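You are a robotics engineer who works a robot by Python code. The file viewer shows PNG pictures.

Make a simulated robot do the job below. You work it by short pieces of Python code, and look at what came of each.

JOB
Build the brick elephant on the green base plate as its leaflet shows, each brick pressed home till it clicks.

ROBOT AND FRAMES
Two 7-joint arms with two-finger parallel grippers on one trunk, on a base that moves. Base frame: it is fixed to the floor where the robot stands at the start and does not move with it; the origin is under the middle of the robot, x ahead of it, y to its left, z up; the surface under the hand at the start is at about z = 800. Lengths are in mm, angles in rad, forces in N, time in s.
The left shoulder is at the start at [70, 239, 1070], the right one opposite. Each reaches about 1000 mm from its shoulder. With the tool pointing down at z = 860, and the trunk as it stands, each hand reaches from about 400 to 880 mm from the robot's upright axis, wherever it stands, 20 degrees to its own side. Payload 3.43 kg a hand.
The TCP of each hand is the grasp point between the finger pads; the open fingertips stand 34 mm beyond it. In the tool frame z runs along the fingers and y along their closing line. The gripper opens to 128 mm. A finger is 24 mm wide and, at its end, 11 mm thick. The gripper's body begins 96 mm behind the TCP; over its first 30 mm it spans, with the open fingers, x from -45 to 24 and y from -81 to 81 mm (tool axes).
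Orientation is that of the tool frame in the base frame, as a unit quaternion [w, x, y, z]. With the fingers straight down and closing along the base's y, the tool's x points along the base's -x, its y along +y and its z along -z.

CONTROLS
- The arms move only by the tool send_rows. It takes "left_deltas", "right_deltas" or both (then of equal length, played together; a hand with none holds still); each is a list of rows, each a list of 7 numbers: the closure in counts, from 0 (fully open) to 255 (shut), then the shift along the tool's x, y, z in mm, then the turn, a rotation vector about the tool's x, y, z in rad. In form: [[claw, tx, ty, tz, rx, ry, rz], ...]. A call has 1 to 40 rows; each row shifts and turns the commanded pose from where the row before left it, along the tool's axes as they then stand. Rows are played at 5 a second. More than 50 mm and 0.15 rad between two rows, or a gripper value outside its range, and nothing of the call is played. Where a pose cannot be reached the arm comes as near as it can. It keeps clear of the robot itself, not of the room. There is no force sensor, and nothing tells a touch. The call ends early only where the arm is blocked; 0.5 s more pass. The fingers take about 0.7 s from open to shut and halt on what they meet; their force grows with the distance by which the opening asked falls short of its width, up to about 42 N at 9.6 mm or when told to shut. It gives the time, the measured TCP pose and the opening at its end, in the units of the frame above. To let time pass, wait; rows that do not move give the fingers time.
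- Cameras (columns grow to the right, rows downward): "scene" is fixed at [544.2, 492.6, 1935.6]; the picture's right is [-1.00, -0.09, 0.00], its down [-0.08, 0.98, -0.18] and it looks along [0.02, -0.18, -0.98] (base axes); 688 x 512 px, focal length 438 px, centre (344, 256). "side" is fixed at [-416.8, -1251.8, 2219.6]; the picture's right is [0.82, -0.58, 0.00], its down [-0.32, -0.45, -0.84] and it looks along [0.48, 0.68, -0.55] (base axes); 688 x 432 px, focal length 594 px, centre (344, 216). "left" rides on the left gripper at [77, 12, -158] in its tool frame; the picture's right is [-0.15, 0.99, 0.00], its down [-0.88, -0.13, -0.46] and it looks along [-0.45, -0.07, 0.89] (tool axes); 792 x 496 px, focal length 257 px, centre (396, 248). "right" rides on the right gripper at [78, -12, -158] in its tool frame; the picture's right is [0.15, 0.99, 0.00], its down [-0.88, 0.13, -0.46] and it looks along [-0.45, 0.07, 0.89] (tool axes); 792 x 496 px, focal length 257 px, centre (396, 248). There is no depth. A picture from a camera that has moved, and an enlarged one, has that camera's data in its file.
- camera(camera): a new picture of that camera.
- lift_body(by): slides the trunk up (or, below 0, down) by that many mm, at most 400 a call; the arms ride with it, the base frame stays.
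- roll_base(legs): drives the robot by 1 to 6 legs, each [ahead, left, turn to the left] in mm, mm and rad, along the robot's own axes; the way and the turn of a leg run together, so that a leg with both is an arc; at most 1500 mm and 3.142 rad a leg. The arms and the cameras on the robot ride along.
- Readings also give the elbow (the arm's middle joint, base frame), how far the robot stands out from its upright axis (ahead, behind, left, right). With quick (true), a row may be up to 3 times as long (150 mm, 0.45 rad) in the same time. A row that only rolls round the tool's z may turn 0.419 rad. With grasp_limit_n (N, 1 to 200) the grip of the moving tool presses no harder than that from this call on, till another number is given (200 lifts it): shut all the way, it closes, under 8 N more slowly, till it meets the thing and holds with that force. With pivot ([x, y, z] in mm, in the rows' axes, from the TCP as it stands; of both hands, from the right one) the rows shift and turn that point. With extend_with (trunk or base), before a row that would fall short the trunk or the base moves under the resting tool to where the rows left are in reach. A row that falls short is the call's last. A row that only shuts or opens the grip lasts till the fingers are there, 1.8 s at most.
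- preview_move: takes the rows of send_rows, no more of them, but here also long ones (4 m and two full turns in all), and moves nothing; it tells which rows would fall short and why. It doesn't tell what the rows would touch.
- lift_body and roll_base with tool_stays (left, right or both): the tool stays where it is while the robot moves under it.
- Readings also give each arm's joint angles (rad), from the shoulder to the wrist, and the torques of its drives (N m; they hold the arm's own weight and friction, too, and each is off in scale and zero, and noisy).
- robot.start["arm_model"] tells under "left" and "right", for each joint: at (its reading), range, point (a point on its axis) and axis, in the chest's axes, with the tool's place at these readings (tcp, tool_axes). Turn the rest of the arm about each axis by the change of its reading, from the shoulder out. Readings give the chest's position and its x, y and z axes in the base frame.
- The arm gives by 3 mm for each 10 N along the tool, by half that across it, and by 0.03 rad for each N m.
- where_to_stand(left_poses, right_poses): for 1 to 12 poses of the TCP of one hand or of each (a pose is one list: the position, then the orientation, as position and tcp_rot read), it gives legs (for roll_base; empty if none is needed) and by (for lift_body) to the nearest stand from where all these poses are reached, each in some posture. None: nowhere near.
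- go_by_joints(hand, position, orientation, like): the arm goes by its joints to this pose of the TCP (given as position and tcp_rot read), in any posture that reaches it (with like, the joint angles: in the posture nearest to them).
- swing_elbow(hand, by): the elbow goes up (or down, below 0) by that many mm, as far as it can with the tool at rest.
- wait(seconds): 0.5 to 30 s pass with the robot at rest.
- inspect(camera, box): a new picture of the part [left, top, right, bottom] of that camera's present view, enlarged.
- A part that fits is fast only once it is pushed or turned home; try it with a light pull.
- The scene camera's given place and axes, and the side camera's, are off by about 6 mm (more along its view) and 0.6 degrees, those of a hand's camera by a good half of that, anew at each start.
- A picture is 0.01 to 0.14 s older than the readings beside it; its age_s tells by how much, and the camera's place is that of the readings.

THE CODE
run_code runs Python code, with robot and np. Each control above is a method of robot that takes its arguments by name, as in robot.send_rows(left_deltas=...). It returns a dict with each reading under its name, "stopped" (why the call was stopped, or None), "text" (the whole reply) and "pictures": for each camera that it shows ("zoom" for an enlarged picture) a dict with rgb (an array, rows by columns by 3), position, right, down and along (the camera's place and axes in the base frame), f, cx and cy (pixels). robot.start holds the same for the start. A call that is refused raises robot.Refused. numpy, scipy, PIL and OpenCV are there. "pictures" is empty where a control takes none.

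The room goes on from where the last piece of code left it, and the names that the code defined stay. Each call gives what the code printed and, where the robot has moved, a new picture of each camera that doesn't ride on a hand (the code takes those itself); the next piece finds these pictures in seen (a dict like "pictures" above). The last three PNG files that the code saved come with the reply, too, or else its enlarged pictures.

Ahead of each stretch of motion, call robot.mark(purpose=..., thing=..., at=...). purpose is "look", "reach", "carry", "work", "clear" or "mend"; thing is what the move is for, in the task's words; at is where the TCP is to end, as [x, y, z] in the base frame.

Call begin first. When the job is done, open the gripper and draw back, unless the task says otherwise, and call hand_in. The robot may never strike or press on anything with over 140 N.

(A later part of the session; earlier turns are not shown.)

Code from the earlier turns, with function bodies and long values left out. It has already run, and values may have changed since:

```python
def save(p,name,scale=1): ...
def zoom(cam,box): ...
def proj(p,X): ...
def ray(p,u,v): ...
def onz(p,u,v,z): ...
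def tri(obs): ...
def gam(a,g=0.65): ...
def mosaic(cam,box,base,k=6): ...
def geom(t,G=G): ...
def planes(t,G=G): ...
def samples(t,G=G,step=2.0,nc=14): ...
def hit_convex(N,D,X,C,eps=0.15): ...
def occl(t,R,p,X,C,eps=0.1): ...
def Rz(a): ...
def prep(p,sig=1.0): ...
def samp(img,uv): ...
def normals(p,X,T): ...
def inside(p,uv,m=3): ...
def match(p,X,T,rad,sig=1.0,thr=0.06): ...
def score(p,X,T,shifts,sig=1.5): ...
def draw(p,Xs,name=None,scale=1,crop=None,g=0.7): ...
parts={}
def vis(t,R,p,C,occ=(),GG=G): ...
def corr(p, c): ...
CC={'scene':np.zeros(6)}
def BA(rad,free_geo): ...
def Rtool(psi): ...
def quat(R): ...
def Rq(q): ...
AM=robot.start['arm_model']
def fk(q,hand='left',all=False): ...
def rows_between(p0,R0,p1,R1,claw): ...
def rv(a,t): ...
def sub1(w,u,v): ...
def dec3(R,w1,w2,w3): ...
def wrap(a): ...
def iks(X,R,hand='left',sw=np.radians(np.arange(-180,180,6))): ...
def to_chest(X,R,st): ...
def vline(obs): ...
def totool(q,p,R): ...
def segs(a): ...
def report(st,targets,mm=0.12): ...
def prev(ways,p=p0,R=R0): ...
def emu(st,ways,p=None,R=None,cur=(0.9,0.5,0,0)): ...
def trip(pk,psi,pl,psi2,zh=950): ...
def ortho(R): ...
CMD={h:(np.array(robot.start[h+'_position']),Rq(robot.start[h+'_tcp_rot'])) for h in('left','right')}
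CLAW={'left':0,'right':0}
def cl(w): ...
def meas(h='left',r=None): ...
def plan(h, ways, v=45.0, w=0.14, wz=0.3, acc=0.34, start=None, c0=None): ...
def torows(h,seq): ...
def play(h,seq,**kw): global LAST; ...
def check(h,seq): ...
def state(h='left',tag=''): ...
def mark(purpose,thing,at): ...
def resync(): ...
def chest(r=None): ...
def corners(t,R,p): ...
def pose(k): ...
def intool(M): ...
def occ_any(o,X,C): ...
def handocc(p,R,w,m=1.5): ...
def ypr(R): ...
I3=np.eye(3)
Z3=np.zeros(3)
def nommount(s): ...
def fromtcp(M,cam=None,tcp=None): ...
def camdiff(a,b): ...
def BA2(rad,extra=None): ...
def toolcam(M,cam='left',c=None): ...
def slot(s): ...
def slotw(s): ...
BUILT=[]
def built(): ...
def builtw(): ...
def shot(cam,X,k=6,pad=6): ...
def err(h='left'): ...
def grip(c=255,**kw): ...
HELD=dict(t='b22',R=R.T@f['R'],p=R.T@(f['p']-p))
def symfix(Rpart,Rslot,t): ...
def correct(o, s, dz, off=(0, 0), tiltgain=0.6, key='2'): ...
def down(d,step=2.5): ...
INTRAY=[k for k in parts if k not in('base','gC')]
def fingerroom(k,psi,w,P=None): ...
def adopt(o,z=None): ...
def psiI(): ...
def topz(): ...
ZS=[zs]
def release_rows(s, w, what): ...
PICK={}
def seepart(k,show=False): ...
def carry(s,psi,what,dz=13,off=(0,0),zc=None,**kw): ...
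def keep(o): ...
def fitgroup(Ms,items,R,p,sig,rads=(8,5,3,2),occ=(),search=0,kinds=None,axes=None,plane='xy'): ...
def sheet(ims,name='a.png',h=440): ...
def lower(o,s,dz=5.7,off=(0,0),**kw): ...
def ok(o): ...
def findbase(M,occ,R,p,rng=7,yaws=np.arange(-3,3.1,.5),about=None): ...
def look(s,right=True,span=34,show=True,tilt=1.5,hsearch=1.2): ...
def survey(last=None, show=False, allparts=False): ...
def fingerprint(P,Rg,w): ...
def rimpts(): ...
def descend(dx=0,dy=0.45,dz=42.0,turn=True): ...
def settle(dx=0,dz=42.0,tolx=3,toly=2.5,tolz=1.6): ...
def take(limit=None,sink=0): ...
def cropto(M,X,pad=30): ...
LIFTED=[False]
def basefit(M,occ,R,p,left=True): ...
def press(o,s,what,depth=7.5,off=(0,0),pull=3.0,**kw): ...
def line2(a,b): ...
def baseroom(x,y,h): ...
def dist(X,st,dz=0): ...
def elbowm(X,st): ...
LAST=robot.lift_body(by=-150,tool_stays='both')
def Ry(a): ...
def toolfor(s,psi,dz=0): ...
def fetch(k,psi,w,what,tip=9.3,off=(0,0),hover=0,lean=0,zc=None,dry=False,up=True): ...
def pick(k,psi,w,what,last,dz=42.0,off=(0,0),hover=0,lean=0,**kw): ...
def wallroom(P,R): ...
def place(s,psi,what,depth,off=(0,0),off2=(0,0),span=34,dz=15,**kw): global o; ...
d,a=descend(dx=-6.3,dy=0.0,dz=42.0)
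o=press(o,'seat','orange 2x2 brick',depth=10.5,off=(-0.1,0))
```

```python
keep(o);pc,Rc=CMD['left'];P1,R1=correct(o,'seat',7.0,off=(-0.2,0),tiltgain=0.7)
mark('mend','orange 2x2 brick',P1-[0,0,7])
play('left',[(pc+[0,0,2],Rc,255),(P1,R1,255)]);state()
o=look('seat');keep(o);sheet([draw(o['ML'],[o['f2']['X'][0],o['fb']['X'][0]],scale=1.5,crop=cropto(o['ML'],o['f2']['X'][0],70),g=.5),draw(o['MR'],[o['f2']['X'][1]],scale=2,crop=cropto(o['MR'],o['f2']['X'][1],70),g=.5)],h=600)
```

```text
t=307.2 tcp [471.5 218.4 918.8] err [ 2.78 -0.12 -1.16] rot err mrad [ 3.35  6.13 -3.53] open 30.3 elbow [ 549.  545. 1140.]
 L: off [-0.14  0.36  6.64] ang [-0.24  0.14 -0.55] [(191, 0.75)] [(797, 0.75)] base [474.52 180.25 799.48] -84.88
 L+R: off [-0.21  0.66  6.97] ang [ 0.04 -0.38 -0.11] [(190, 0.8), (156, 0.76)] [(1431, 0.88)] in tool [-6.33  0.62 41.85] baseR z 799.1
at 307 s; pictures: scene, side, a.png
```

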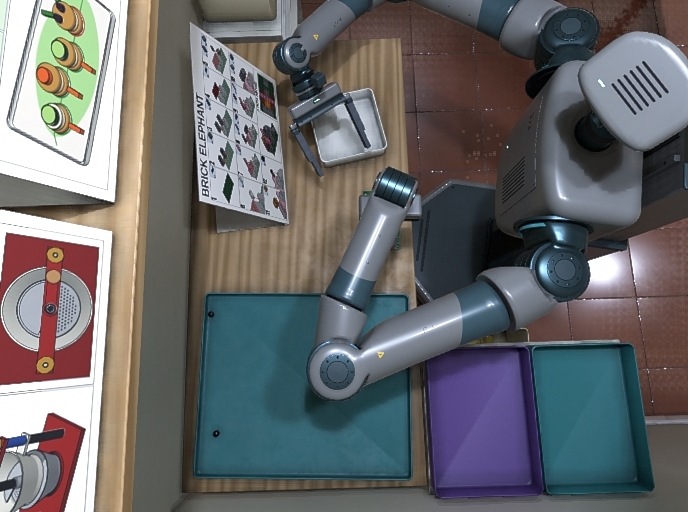

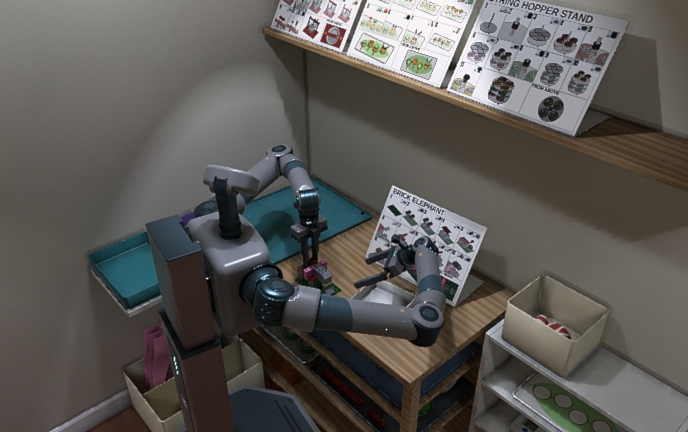

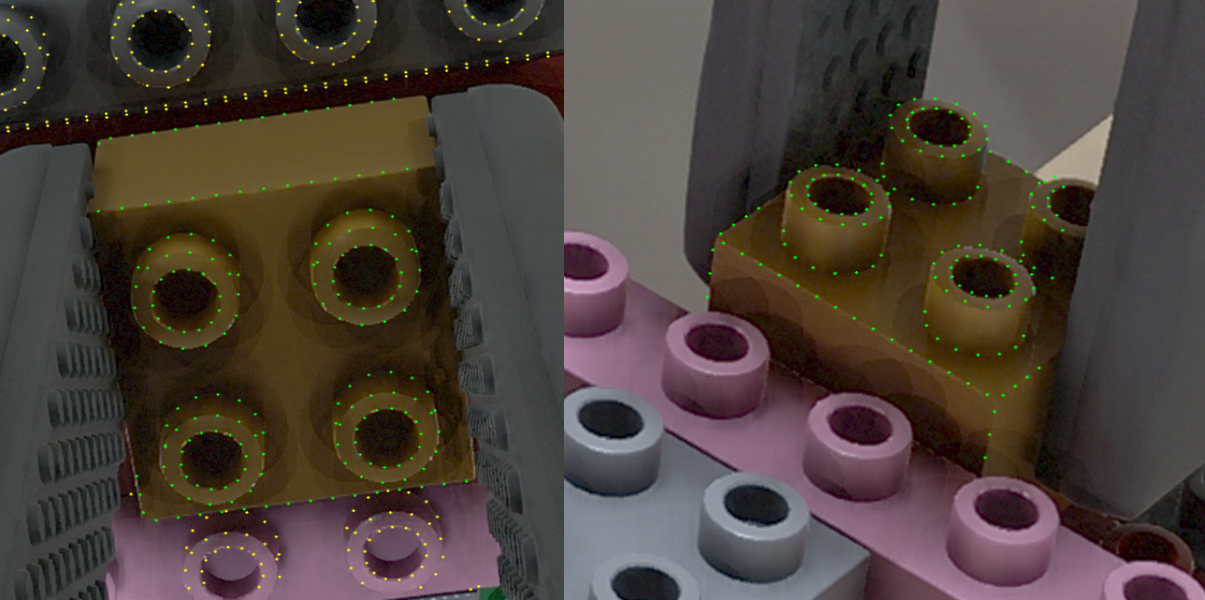

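```python
p,R=o['tcp'];f2=o['f2'];fb=o['fb'];oh=handocc(p,R,30.3)+[('b22',f2['R'],f2['p'])]
W=[(t,fb['R']@Ri,fb['R']@pi+fb['p']) for t,Ri,pi in built()];nm=['base']+BUILT
for M,tag in((o['ML'],'L'),(o['MR'],'R')):
  for s in('rump','ears','skull','brow','back','base'):
    i=nm.index(s)
    try:
        g=fitgroup([M],[(W[i][0],I3,Z3)],W[i][1],W[i][2],[3,3,.05,.05,.05,.3],occ=W[:i]+W[i+1:]+oh,rads=(6,4,3,2),search=3.2,axes=fb['R']);print(tag,s,fb['R'].T@(g['p']-W[i][2]),g['info'])
    except Exception as e: print(tag,s,'-')
print(ypr(fb['R']),fb['p'])
Mw=shot('left',np.vstack([corners(*w) for w in W]));print(Mw['rgb'].shape)
fw=basefit(Mw,oh,fb['R'],fb['p']);print(fw['p'],ypr(fw['R']),fw['info'])
sheet([draw(Mw,fw['X'],g=.5)],h=900)
```

```text
L rump [0.   0.02 0.  ] [(310, 0.79)]
L ears [-0.11 -0.22  0.  ] [(62, 0.89)]
L skull [-0.16  2.08  0.  ] [(1, 1.0)]
L brow -
L back [2.18 0.06 0.  ] [(40, 0.78)]
L base [-0.08  0.    0.  ] [(223, 0.83)]
R rump [-0.05 -0.02 -0.  ] [(65, 0.89)]
R ears [-0.12 -0.08 -0.  ] [(350, 0.97)]
R skull [0.07 0.04 0.  ] [(223, 0.94)]
R brow [-0.01 -0.09  0.  ] [(191, 0.85)]
R back [-0.17  0.01  0.  ] [(22, 0.77)]
R base [ 0.13  0.09 -0.  ] [(170, 0.86)]
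[-84.88   0.15  -0.12] [474.52 180.25 799.48]
(1164, 792, 3)
[474.48 180.28 799.51] [-84.9    0.16  -0.1 ] [(1313, 0.86)]
at 307 s; pictures: a.png
```

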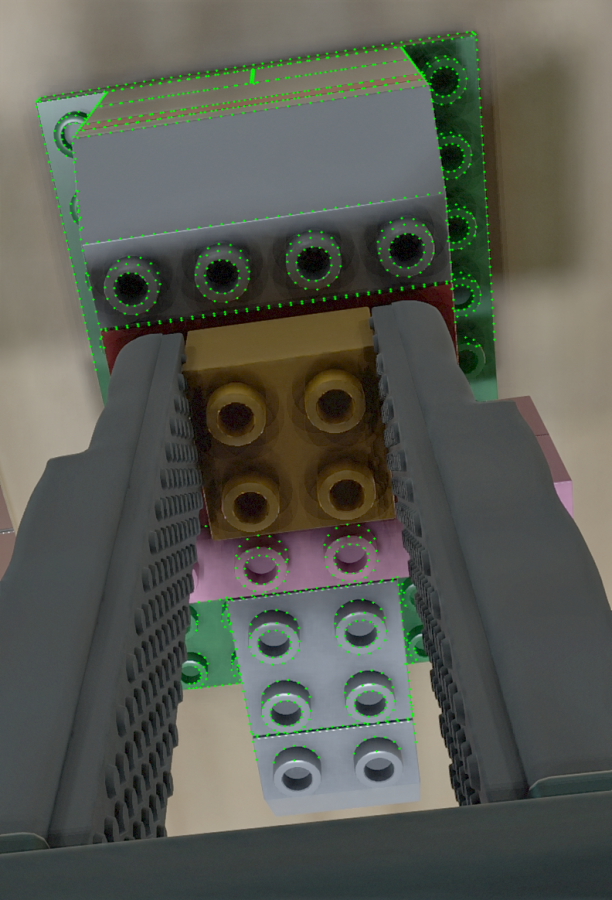

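```python
P1,R1=correct(o,'seat',0,off=(-0.1,0.1),tiltgain=0)
play('left',[(P1+[0,0,z],R1,255) for z in(6.5,5.2,3.8,2.6)]);state()
o=look('seat');keep(o);print(LAST['left_joint torques'])
```

```text
t=308.4 tcp [469.5 218.5 915.1] err [ 1.33  0.12 -0.49] rot err mrad [ 2.13  1.83 -4.15] open 30.3 elbow [ 549.  546. 1136.]
 L: off [ 0.25 -0.09  2.98] ang [-0.04  0.1   0.04] [(191, 0.77)] [(721, 0.74)] base [473.25 180.54 799.44] -84.94
 L+R: off [ 0.07 -0.08  3.4 ] ang [-0.11 -0.13 -0.14] [(190, 0.79), (152, 0.86)] [(1428, 0.9)] in tool [-6.28  0.49 41.82] baseR z 798.8
[19.42, 1.63, 8.39, -1.46, -0.05, -0.34, 0.27]
at 308 s; pictures: scene, side, a.png
```

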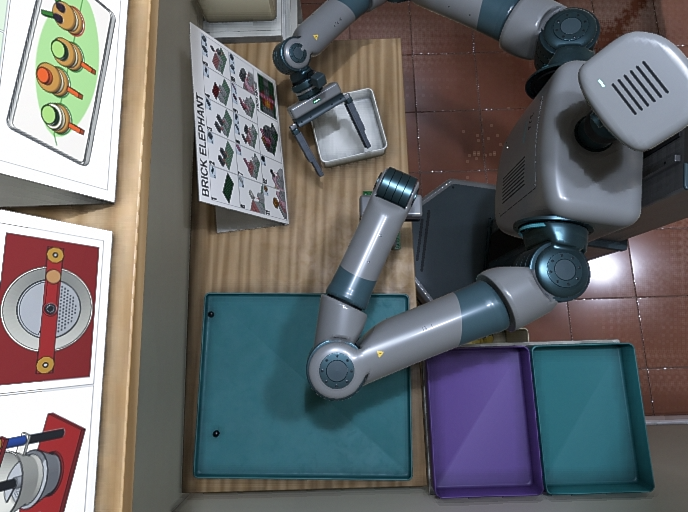

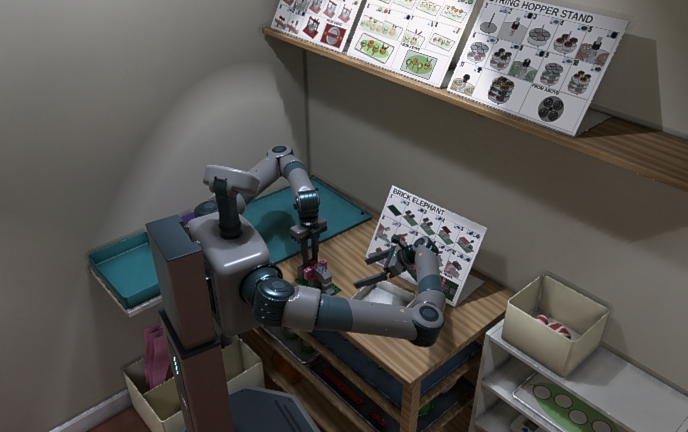

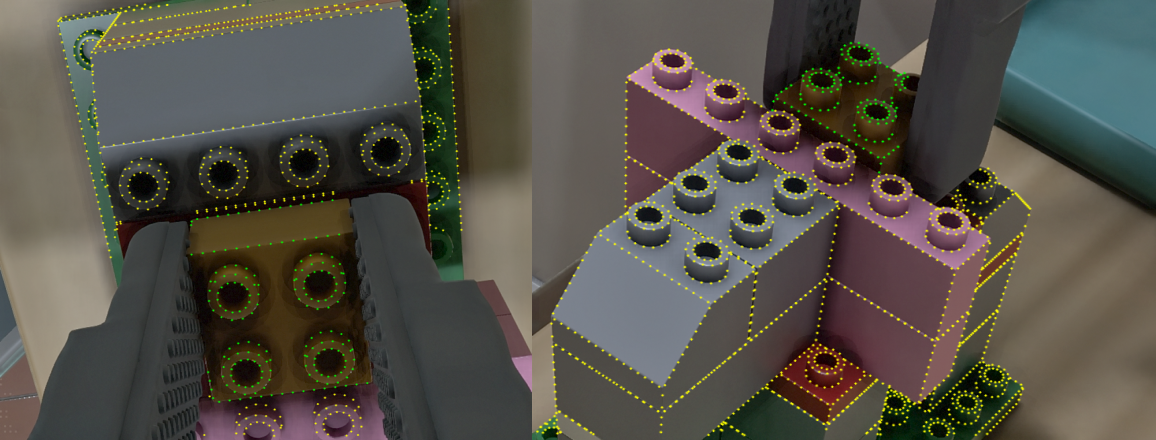

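```python
mark('work','orange 2x2 brick',P1);c0=CMD['left'][0]
play('left',[(P1+[0,0,z],R1,255) for z in(0.5,-2,-4.5,-7,-9)]);state();print(LAST['left_joint torques'])
o=look('seat');print(ok(o));sheet([o['ims'][0],gam(o['MR']['rgb'],.55)],h=460)
```

```text
t=309.7 tcp [468.9 218.9 911.6] err [0.73 0.52 7.61] rot err mrad [ 3.61  0.48 -4.15] open 30.3 elbow [ 553.  548. 1138.]
[12.77, 1.19, 2.84, -1.52, -0.29, 0.33, 0.21]
 L: off [ 0.48 -0.14 -1.06] ang [-0.07  0.05  0.01] [(190, 0.73)] [(705, 0.76)] base [472.76 181.17 799.57] -84.92
 L+R: off [ 0.36 -0.23 -1.01] ang [-0.24  0.35 -0.22] [(176, 0.68), (136, 0.55)] [(1413, 0.89)] in tool [-6.53  0.34 42.55] baseR z 798.5
False
at 310 s; pictures: scene, side, a.png
```

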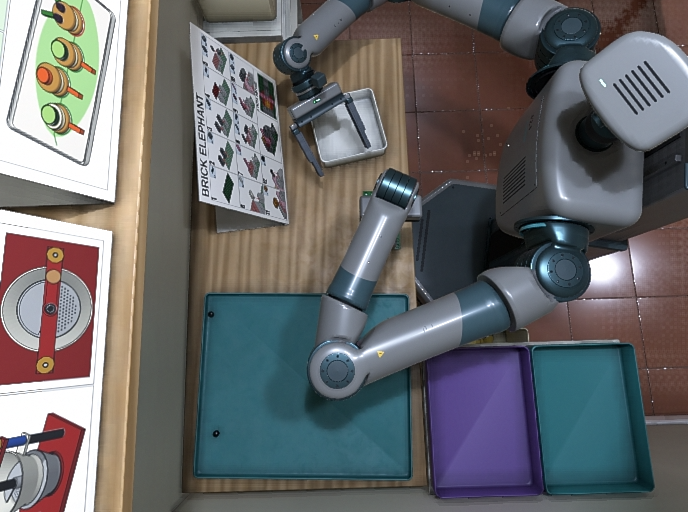

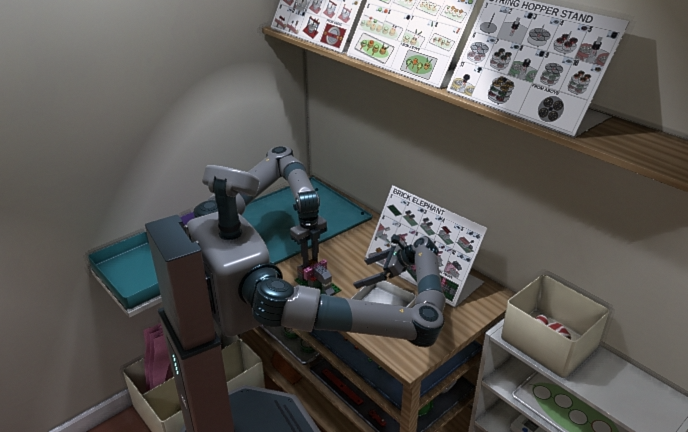

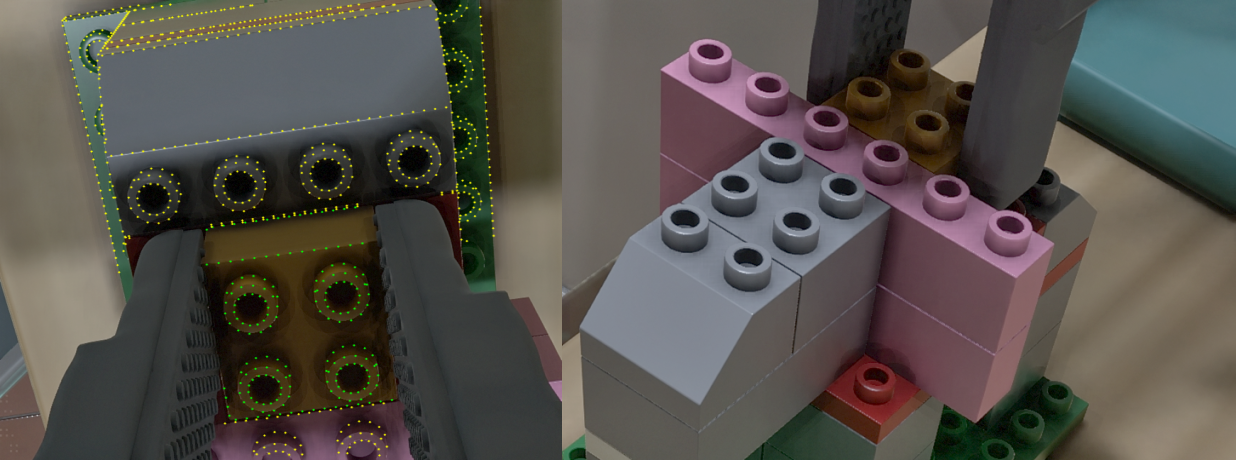

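```python
play('left',[(P1+[0,0,z],R1,255) for z in(-4.5,0,3.3)]);state();ZS[0]=P1[2]+0.7
LIFTED[0]=True;o=look('seat');LIFTED[0]=False;print(ok(o));sheet([o['ims'][0],gam(o['MR']['rgb'],.55)],h=460)
```

```text
t=310.9 tcp [469.3 217.5 914.7] err [ 1.13 -0.88 -1.59] rot err mrad [ 6.31  3.43 -2.79] open 30.3 elbow [ 551.  545. 1136.]
 L: off [ 0.45 -0.16 -0.98] ang [-0.11  0.01 -0.06] [(190, 0.77)] [(775, 0.79)] base [472.93 180.09 802.51] -84.81
 L+R: off [ 0.3  -0.19 -0.88] ang [-0.22  0.33 -0.16] [(176, 0.7), (135, 0.53)] [(1472, 0.88)] in tool [-6.47  0.4  42.45] baseR z 801.6
True
at 311 s; pictures: scene, side, a.png
```

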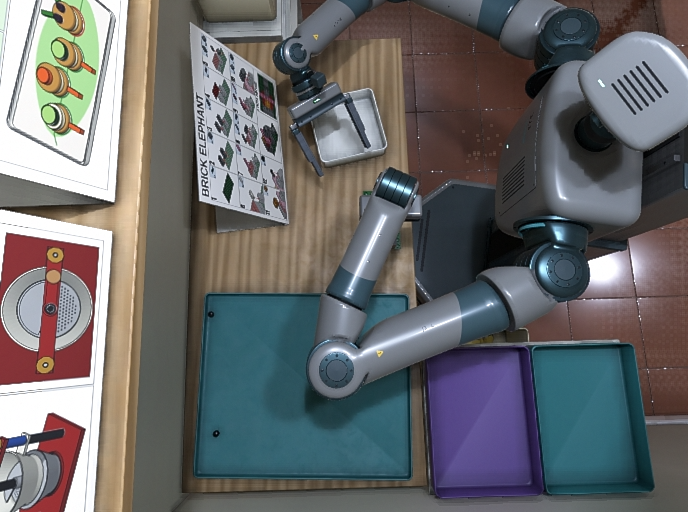

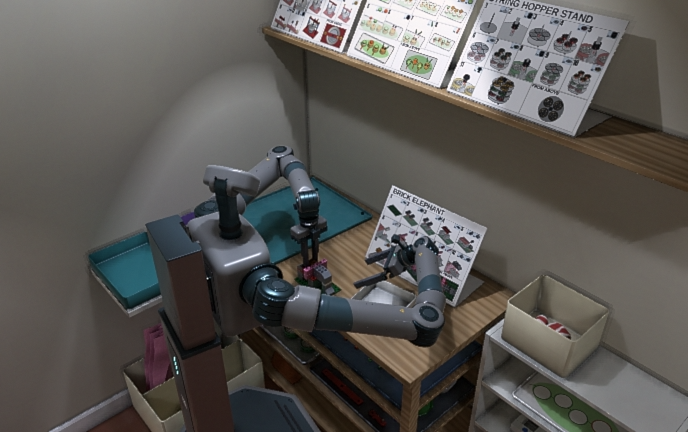

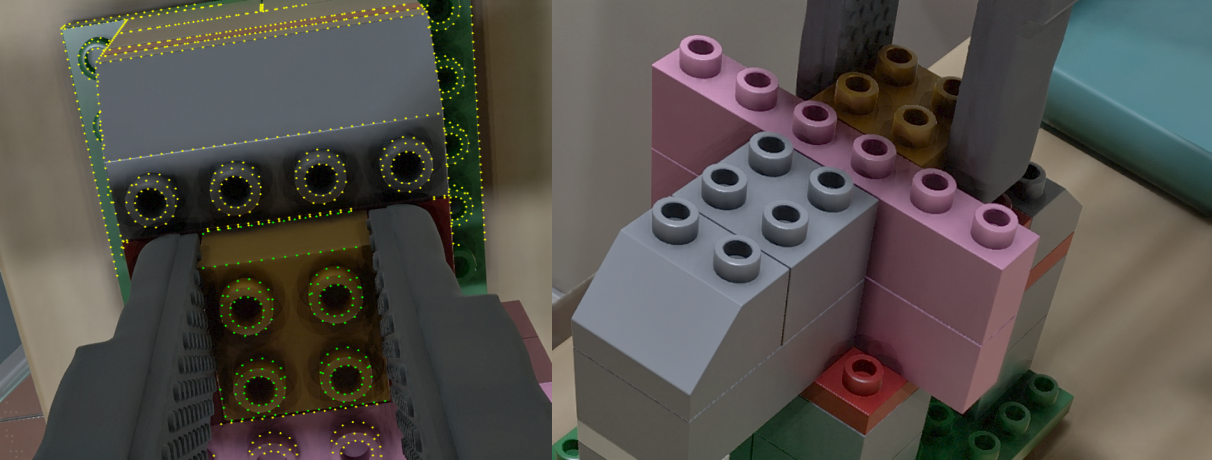

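```python
adopt(o);release_rows('seat',40,'orange 2x2 brick')
Ze=corr(zoom('scene',[198,300,246,336]),CC['scene'])
f=fitgroup([Ze],[('eye',I3,Z3)],I3,parts['e1']['p'],[5,5,.1,.01,.01,.01],search=5,rads=(10,6,4));print(f['p'],f['info']);parts['e1']['p'][:2]=f['p'][:2]+[-1.5,-0.6]
Ze=corr(zoom('scene',[195,416,243,452]),CC['scene'])
f=fitgroup([Ze],[('eye',I3,Z3)],I3,parts['e2']['p'],[5,5,.1,.01,.01,.01],search=5,rads=(10,6,4));print(f['p'],f['info']);parts['e2']['p'][:2]=f['p'][:2]+[-2,0]
d,a=fetch('e1',np.radians(5),19,'black round plate (eye)',tip=9,off=(1.5,0),hover=13,lean=5)
survey('seat')
M=PICK['M'];f=PICK['f'];sheet([draw(M,[f['X'][0],rimpts()],scale=2,crop=cropto(M,f['X'][0],130),g=.45)],h=620)
```

```text
[890.04 463.39 804.28] [(77, 0.77)]
[839.48 748.04 804.28] [(77, 0.79)]
room {'rim1': 2.9} wall 31.3 rows 15 every row is in reach tool z [ 0.09  0.01 -1.  ]
at e1 t=316.2 tcp [885.4 462.4 856.5] err [ 1.3  -0.   -2.75] rot err mrad [ 0.54 -2.83 -5.14] open 19.6 elbow [ 537.  564. 1106.]
e1 seen [889.75 464.56 804.14] [(76, 0.8)] in tool [ 0.22  1.78 52.56] yaw off -4.70
 survey: base [472.87 181.96 798.83] [-84.99  -0.12   0.1 ] [(2886, 0.87)] moved [-0.06  1.86] -0.18
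    seat dz -0.00 tilt [ 0.29 -0.02] [(199, 0.97)]
at 316 s; pictures: scene, side, a.png
```

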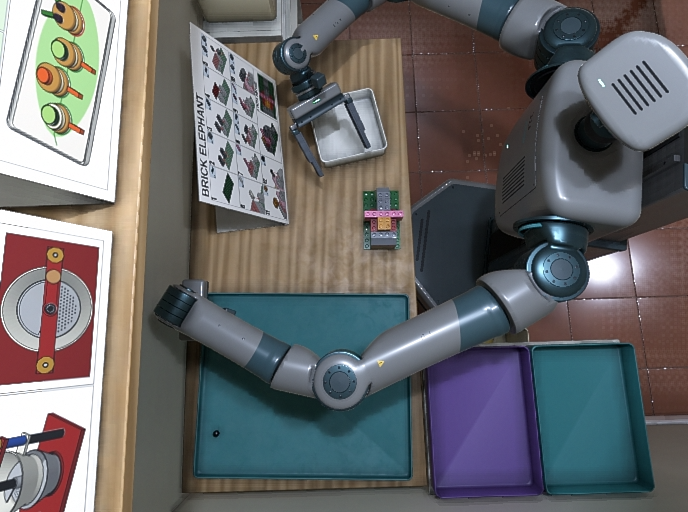

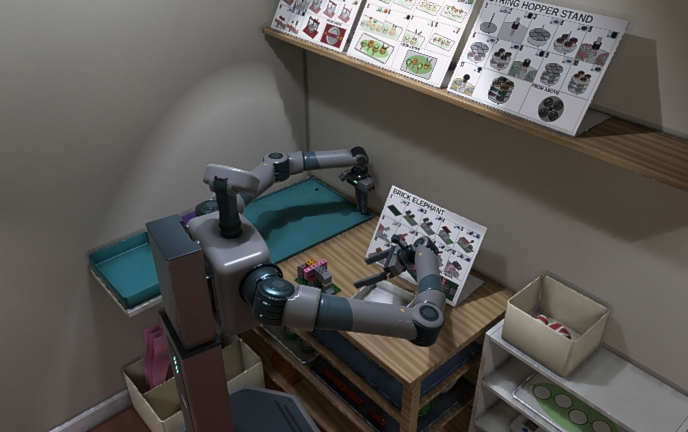

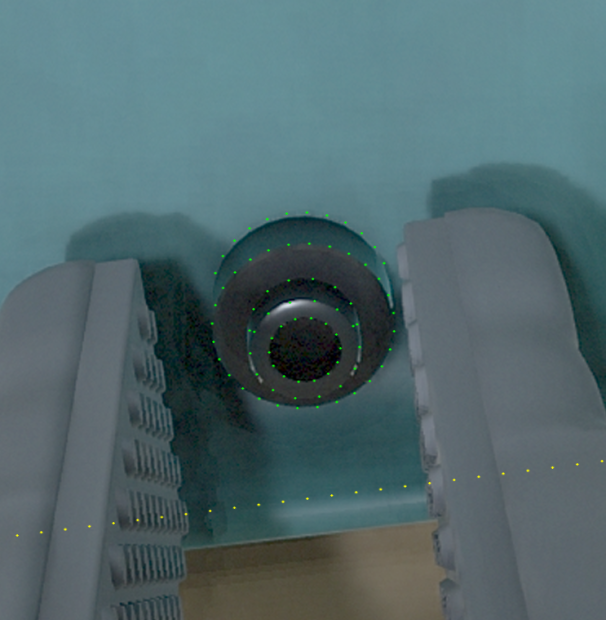

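```python
d,a=descend(dx=-2.3,dy=0.5,dz=41.2);state()
M=PICK['M'];f=PICK['f'];p,R=PICK['tcp']
for sz in(0.3,3):
    g=fitgroup([M],[('eye',I3,Z3)],I3,f['p'],[3,3,sz,.2,.2,.01],occ=handocc(p,R,LAST['left_opening']),rads=(4,3,2));print(g['p'],R.T@(g['p']-p),g['sd'][:3],g['info'])
sheet([draw(M,[f['X'][0]],scale=2,crop=cropto(M,f['X'][0],110),g=.45)],h=520)
```

```text
e1 seen [889.55 464.52 804.19] [(77, 0.77)] in tool [-2.65 -0.02 42.52] yaw off -4.70
 t=317.0 tcp [883.1 464.  846.3] err [ 0.59  0.44 -1.42] rot err mrad [ 0.54 -2.83 -5.14] open 19.6 elbow [ 539.  566. 1098.]
[889.56 464.53 804.17] [-2.66 -0.02 42.54] [0.2  0.12 0.3 ] [(77, 0.78)]
[889.85 464.53 803.63] [-2.9  -0.04 43.11] [0.87 0.12 1.63] [(77, 0.81)]
at 317 s; pictures: scene, side, a.png
```

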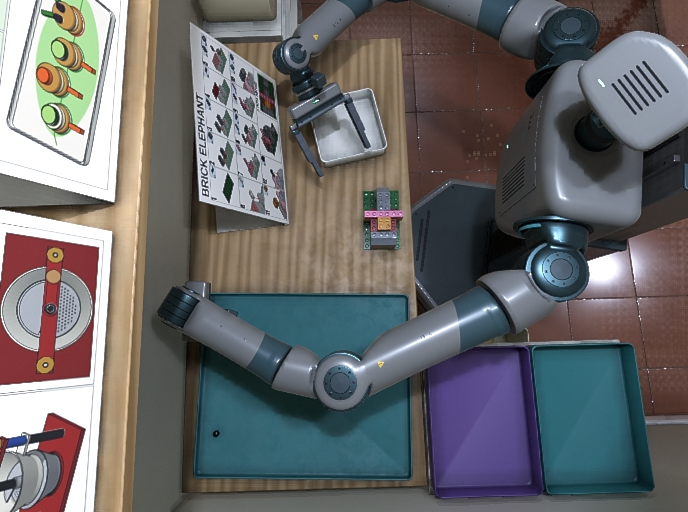

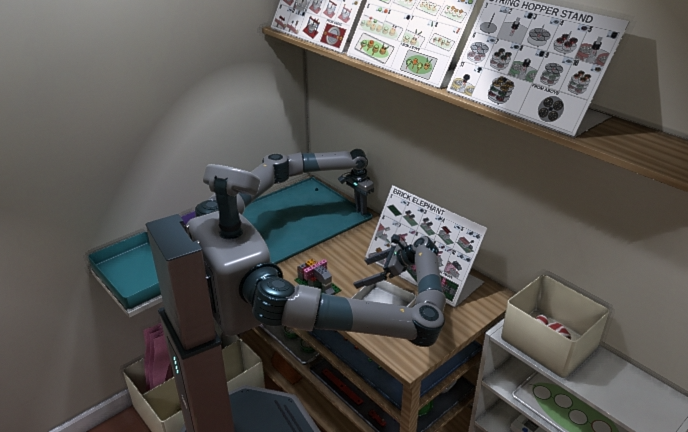

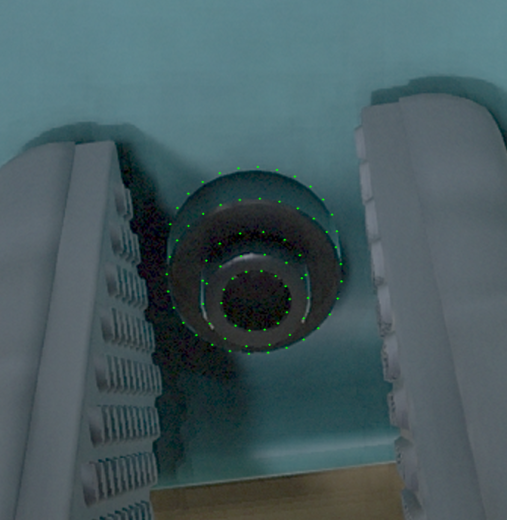

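```python
take(limit=30,sink=1.1);state()
INTRAY.append('e1');d,a=seepart('e1');INTRAY.remove('e1')
M=PICK['M'];f=PICK['f'];sheet([draw(M,[f['X'][0]],scale=2,crop=cropto(M,f['X'][0],110),g=.45)],h=480)
```

```text
opening 7.9
 t=317.8 tcp [883.5 463.9 845.9] err [ 0.99  0.34 -0.72] rot err mrad [ 0.46 -0.83 -5.13] open 7.9 elbow [ 538.  568. 1098.]
e1 seen [889.78 465.05 804.36] [(31, 0.68)] in tool [-2.67  0.61 41.94] yaw off -4.70
at 318 s; pictures: scene, side, a.png
```

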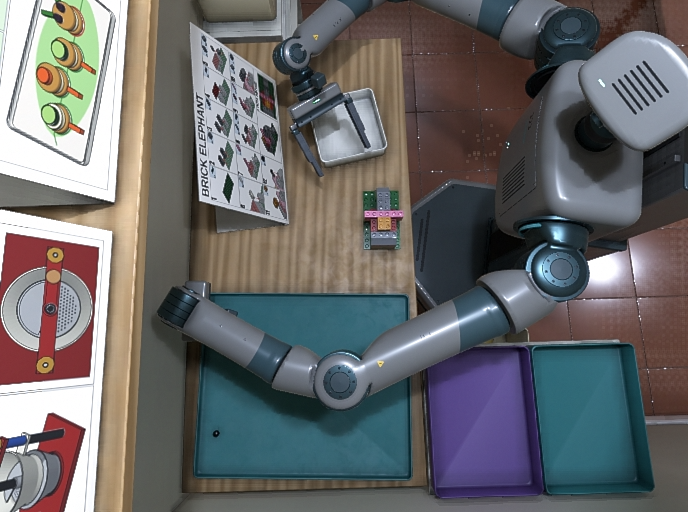

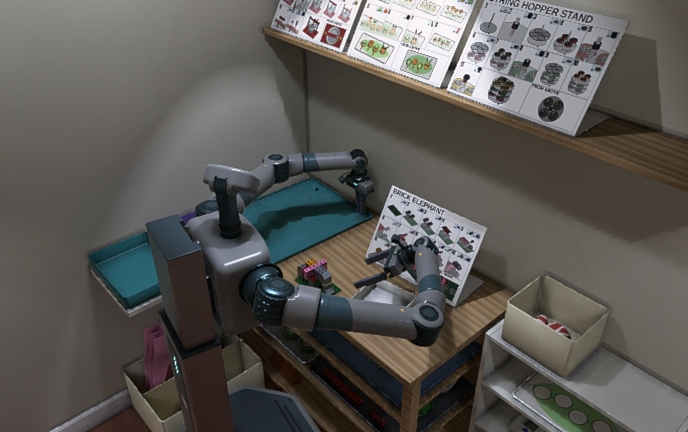

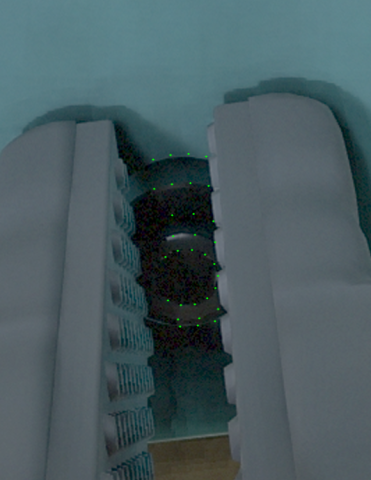

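```python
HELD['p']=np.array([-2.65,0.52,41.6])
o=carry('eye1',psiI(),'black round plate (eye)',dz=15,hsearch=0,tilt=0.7)
def closeup(o):
    f=o.get('f2',o['fh']);X=corners('eye',f['R'],f['p'])
    sheet([draw(o['ML'],[f['X'][0],o['fb']['X'][0]],scale=1.5,crop=cropto(o['ML'],X,150),g=.45),draw(o['MR'],[f['X'][-1]],scale=2,crop=cropto(o['MR'],X,90),g=.45)],h=560)
closeup(o)
```

```text
hover t=322.4 tcp [478.1 142.2 941.9] err [-0.04  0.46 -2.15] rot err mrad [ 2.37 -0.75 -3.2 ] open 7.9 elbow [ 582.  452. 1178.]
 L: off [-1.08  0.02 11.65] ang [-0.08  0.16 -0.08] [(32, 0.56)] [(1226, 0.81)] base [472.57 181.33 799.34] -84.80
 L+R: off [-1.15 -0.03 11.75] ang [-0.08  0.18 -0.07] [(33, 0.61), (9, 1.0)] [(2068, 0.87)] in tool [-2.44  0.65 41.56] baseR z 798.8
at 322 s; pictures: scene, side, a.png
```

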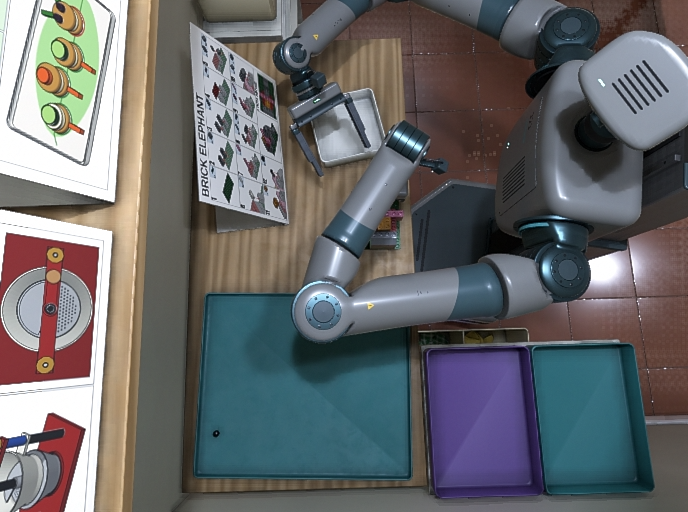

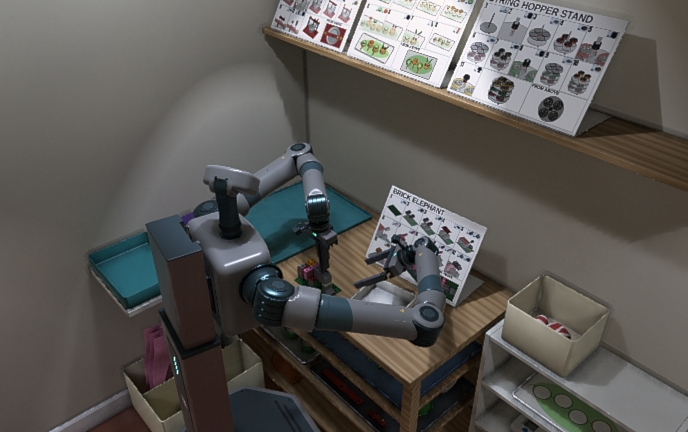

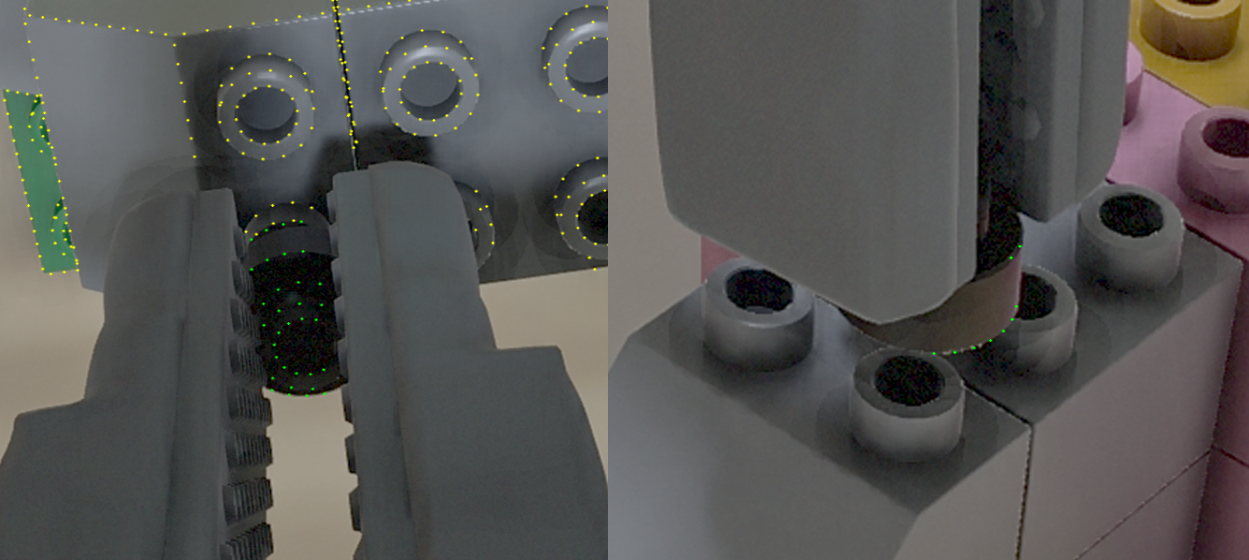

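```python
o=lower(o,'eye1',off=(-0.25,0),hsearch=0,tilt=0.7)
assert np.abs(o['d'][:2]).max()<1.6
P1,R1=correct(o,'eye1',0,tiltgain=0);h=CMD['left'][0][2]-P1[2]
mark('work','black round plate (eye)',P1)
play('left',[(P1+[0,0,z],R1,255) for z in(h-0.3,4.4,3.4,2.6)]);state()
o=look('eye1',hsearch=0,tilt=0.7);keep(o);closeup(o)
```

```text
L: off [-0.83  0.21  5.54] ang [-0.05  0.21 -0.11] [(33, 0.52)] [(1130, 0.81)] base [472.54 181.37 799.22] -84.83
 L+R: off [-1.09  0.21  5.61] ang [-0.05  0.21 -0.06] [(33, 0.52), (9, 0.78)] [(1984, 0.88)] in tool [-2.45  0.88 41.5 ] baseR z 798.7
 t=324.4 tcp [479.4 139.6 933.1] err [ 1.31 -0.21 -1.88] rot err mrad [ 6.15  0.26 -3.11] open 7.9 elbow [ 581.  450. 1172.]
 L: off [-0.13 -0.16  3.21] ang [-0.07  0.21 -0.05] [(33, 0.73)] [(1179, 0.78)] base [473.82 180.02 799.23] -84.80
 L+R: off [-0.13 -0.16  3.22] ang [-0.07  0.21 -0.03] [(33, 0.64), (9, 0.89)] [(1952, 0.87)] in tool [-2.4   0.67 41.47] baseR z 798.8
at 324 s; pictures: scene, side, a.png
```

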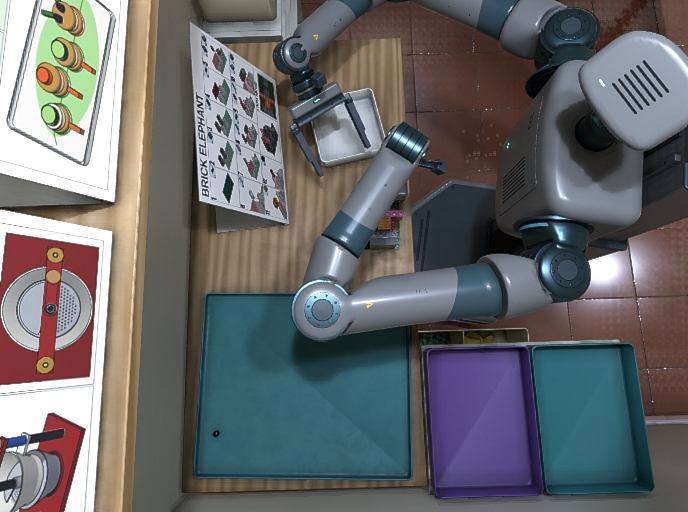

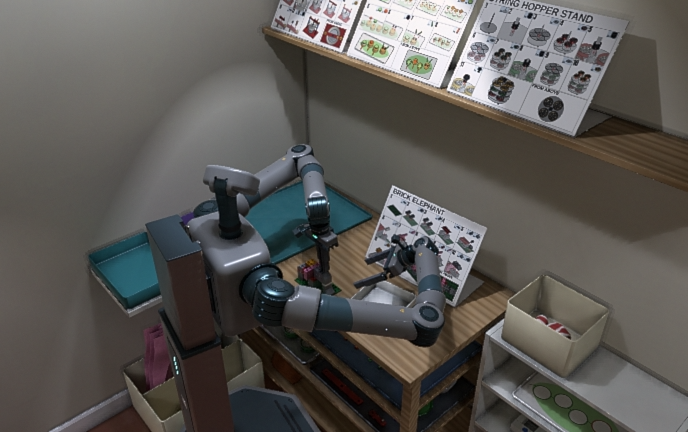

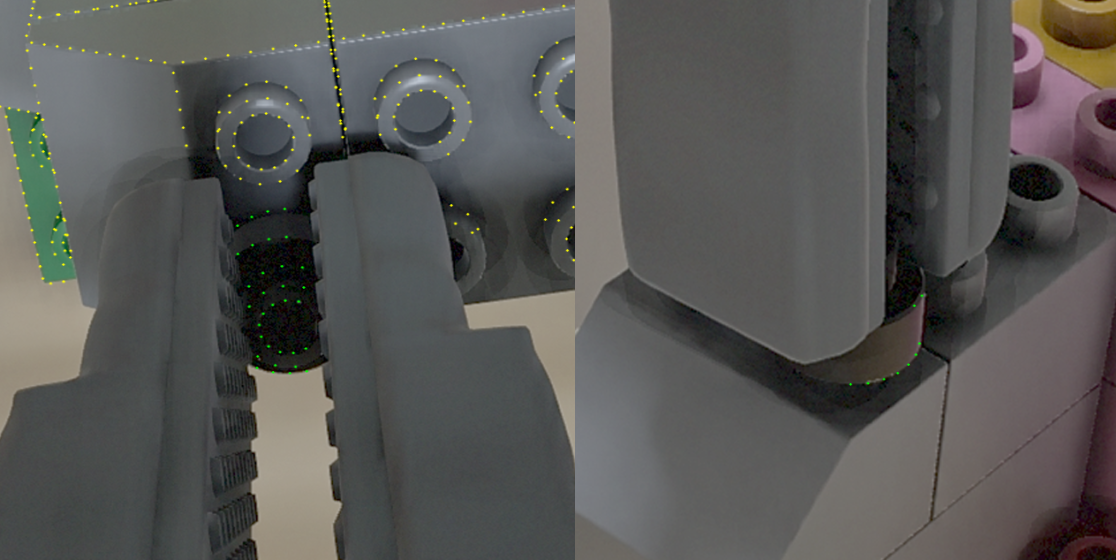

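```python
def finish(s,depth=6.0,pull=2.6,**kw):
    global o
    play('left',[(P1+[0,0,z],R1,255) for z in np.linspace(2.6,-depth,5)[1:]]);state(tag='pressed');zp=meas()[0][2];print('over seat %.1f'%(zp-P1[2]))
    o=look(s,**kw);d1=o['d'].copy();ZS[0]=P1[2]+0.7
    if d1[2]>1.2: print('not home');return
    play('left',[(P1+[0,0,z],R1,255) for z in(-depth/2,0,pull)]);state(tag='pull');print('rise %.1f'%(meas()[0][2]-zp))
    LIFTED[0]=True
    try: o=look(s,**kw)
    finally: LIFTED[0]=False
    print(ypr(o['fb']['R']),ok(o))
finish('eye1',hsearch=0,tilt=0.7);closeup(o)
```

```text
pressed t=325.6 tcp [478.1 139.6 930.1] err [ 0.01 -0.21  3.72] rot err mrad [ 6.32 -3.74 -3.11] open 7.9 elbow [ 582.  450. 1169.]
over seat -2.3
 L: off [-0.26 -0.04 -0.09] ang [-0.09  0.13  0.16] [(33, 0.61)] [(1074, 0.79)] base [472.58 180.02 799.58] -84.78
 L+R: off [-0.19  0.02 -0.26] ang [-0.09  0.12  0.03] [(33, 0.61), (9, 0.67)] [(1972, 0.87)] in tool [-2.46  0.62 41.68] baseR z 798.3
pull t=326.6 tcp [478.7 140.6 932.2] err [ 0.61  0.79 -2.78] rot err mrad [ 4.15  0.17 -3.2 ] open 7.9 elbow [ 582.  450. 1171.]
rise 2.1
 L: off [-0.3  -0.01 -0.  ] ang [ 0.02  0.95 -0.07] [(33, 0.52)] [(1087, 0.79)] base [473.21 179.47 800.93] -84.89
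 L+R: off [-0.26  0.06 -0.17] ang [ 0.02  0.94 -0.18] [(33, 0.52), (9, 0.44)] [(1963, 0.89)] in tool [-2.48  0.65 41.69] baseR z 799.7
[-84.89  -0.8   -0.06] True
at 327 s; pictures: scene, side, a.png
```

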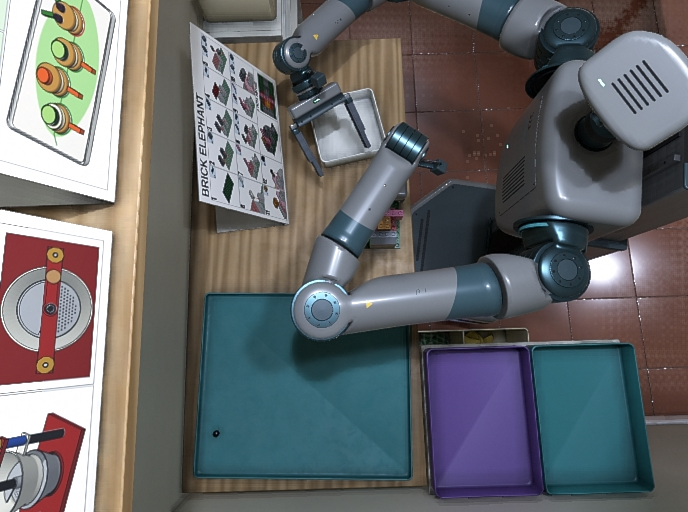

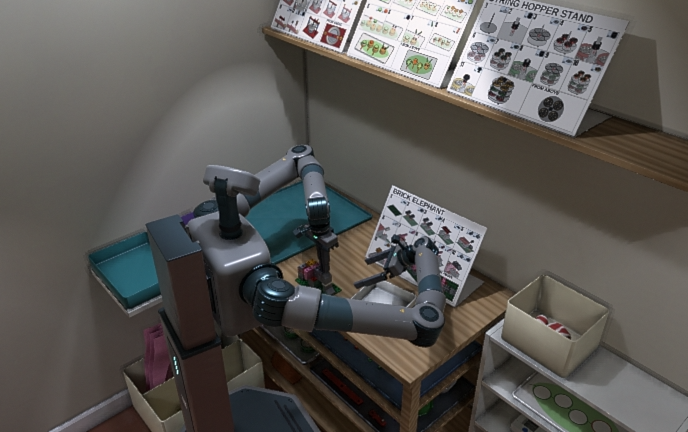

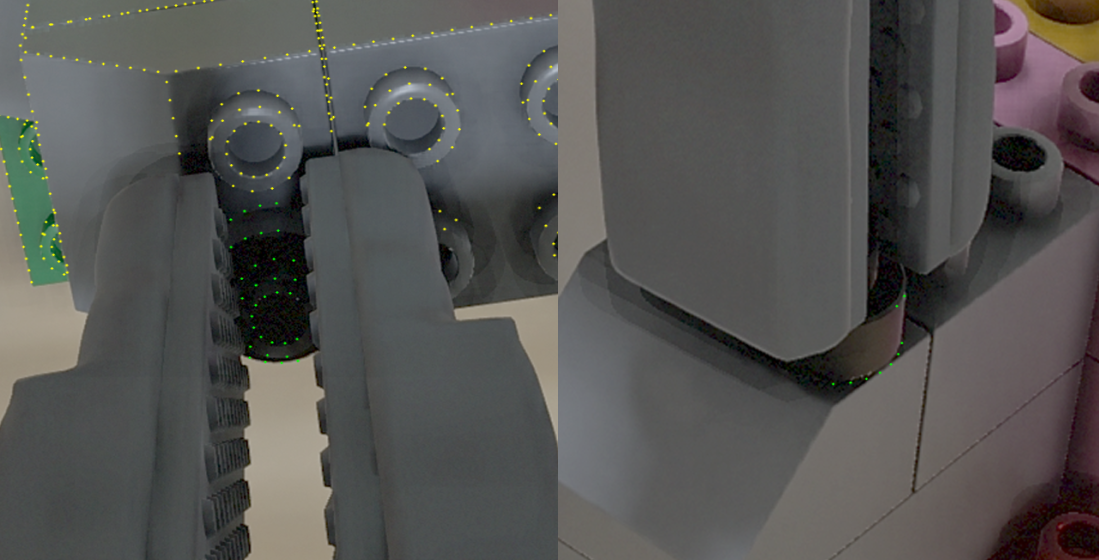

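```python
adopt(o);release_rows('eye1',19,'black round plate (eye)')
lean=None
for L_ in(6,7,8,9):
    Rg=Rtool(np.radians(31))@Ry(-np.radians(L_));Pg=parts['e2']['p']+[0,0,7.4]-34*Rg[:,2];pc,Rc=CMD['left']
    o_,Rb=chest();S=o_+Rb@np.array(AM['left']['point'][1]);dd=[np.linalg.norm(Pg+[0,0,z]-236*Rg[:,2]-S) for z in(0,60)]
    print(L_,dd)
    if lean is None and max(dd)<754: lean=L_
print('lean',lean)
d,a=fetch('e2',np.radians(31),19,'black round plate (eye)',tip=9,off=(0,0),hover=13,lean=lean)
survey('eye1',show=500)
d,a=descend(dx=0,dy=0.5,dz=40.9);state()
M=PICK['M'];f=PICK['f'];sheet([draw(M,[f['X'][0]],scale=2,crop=cropto(M,f['X'][0],110),g=.45)],h=460)
```

```text
6 [np.float64(752.7379708002316), np.float64(751.8601955525371)]
7 [np.float64(748.0923888895787), np.float64(747.1663196301158)]
8 [np.float64(743.4622781600077), np.float64(742.4807310873546)]
9 [np.float64(738.8493530722476), np.float64(737.8050286711783)]
lean 6
room {} wall 39.6 rows 19 every row is in reach tool z [ 0.09  0.05 -0.99]
at e2 t=332.4 tcp [836.1 748.  857.9] err [ 1.67  1.79 -1.3 ] rot err mrad [ 6.6   6.95 -3.5 ] open 19.0 elbow [ 488.  635. 1106.]
e2 seen [837.38 749.46 804.  ] [(77, 0.86)] in tool [ 3.66  0.11 53.81] yaw off -30.74
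 survey: base [474.41 181.09 799.44] [-85.02  -0.18   0.  ] [(2906, 0.87)] moved [1.19 1.63] -0.12
    eye1 dz -0.16 tilt [-0.03 -0.02] [(72, 0.88)]
e2 seen [837.49 749.81 804.09] [(77, 0.84)] in tool [-0.99  1.47 41.94] yaw off -30.75
 t=333.4 tcp [833.9 745.6 845.7] err [ 1.33  0.82 -0.28] rot err mrad [ 4.67  6.41 -3.6 ] open 19.0 elbow [ 485.  637. 1098.]
at 333 s; pictures: scene, side, s.png, a.png
```

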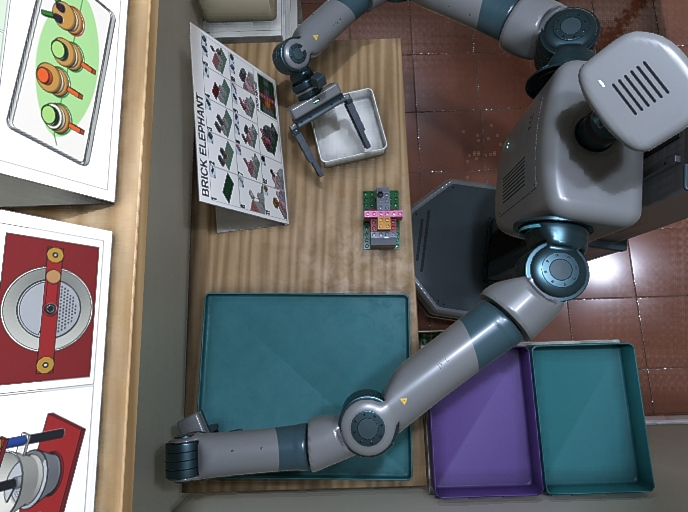

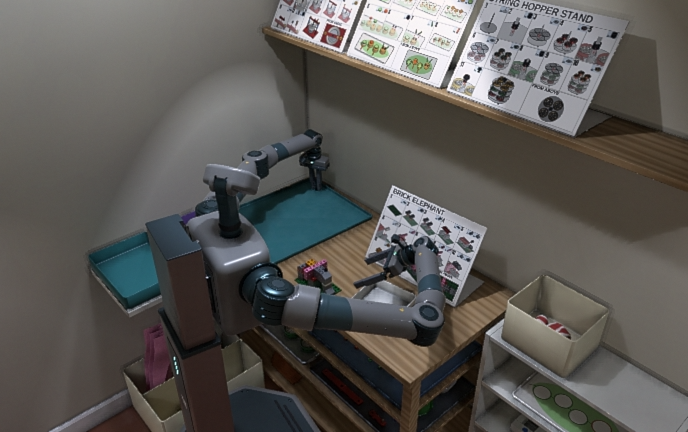

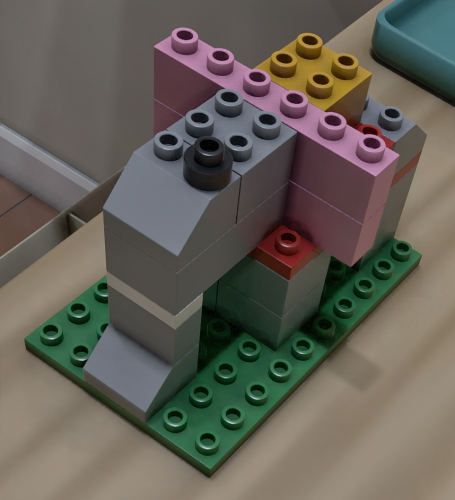

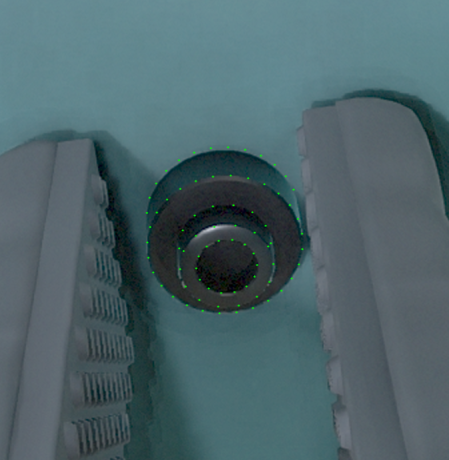

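```python
p,R=PICK['tcp'];pc,Rc=CMD['left'];P=pc+0.8*R[:,1]*[1,1,0]-[0,0,0.5]
play('left',[(P,Rc,CLAW['left']),(P,Rc,255)],grasp_limit_n=30);print(LAST['left_opening']);assert 6<LAST['left_opening']<10
d,a=seepart('e2');INTRAY.remove('e2')
HELD.update(t='eye',R=meas()[1].T@I3,p=np.array([d[0],0.6,41.5]))
o=carry('eye2',psiI(),'black round plate (eye)',dz=17,off=(0,-1.5),hsearch=0,tilt=0.7);closeup(o)
```

```text
14.5
Traceback (most recent call last):
  File "code92", line 3, in <module>
    play('left',[(P,Rc,CLAW['left']),(P,Rc,255)],grasp_limit_n=30);print(LAST['left_opening']);assert 6<LAST['left_opening']<10
                                                                                                      ^^^^^^^^^^^^^^^^^^^^^^^^^
AssertionError
at 335 s; pictures: scene, side
```

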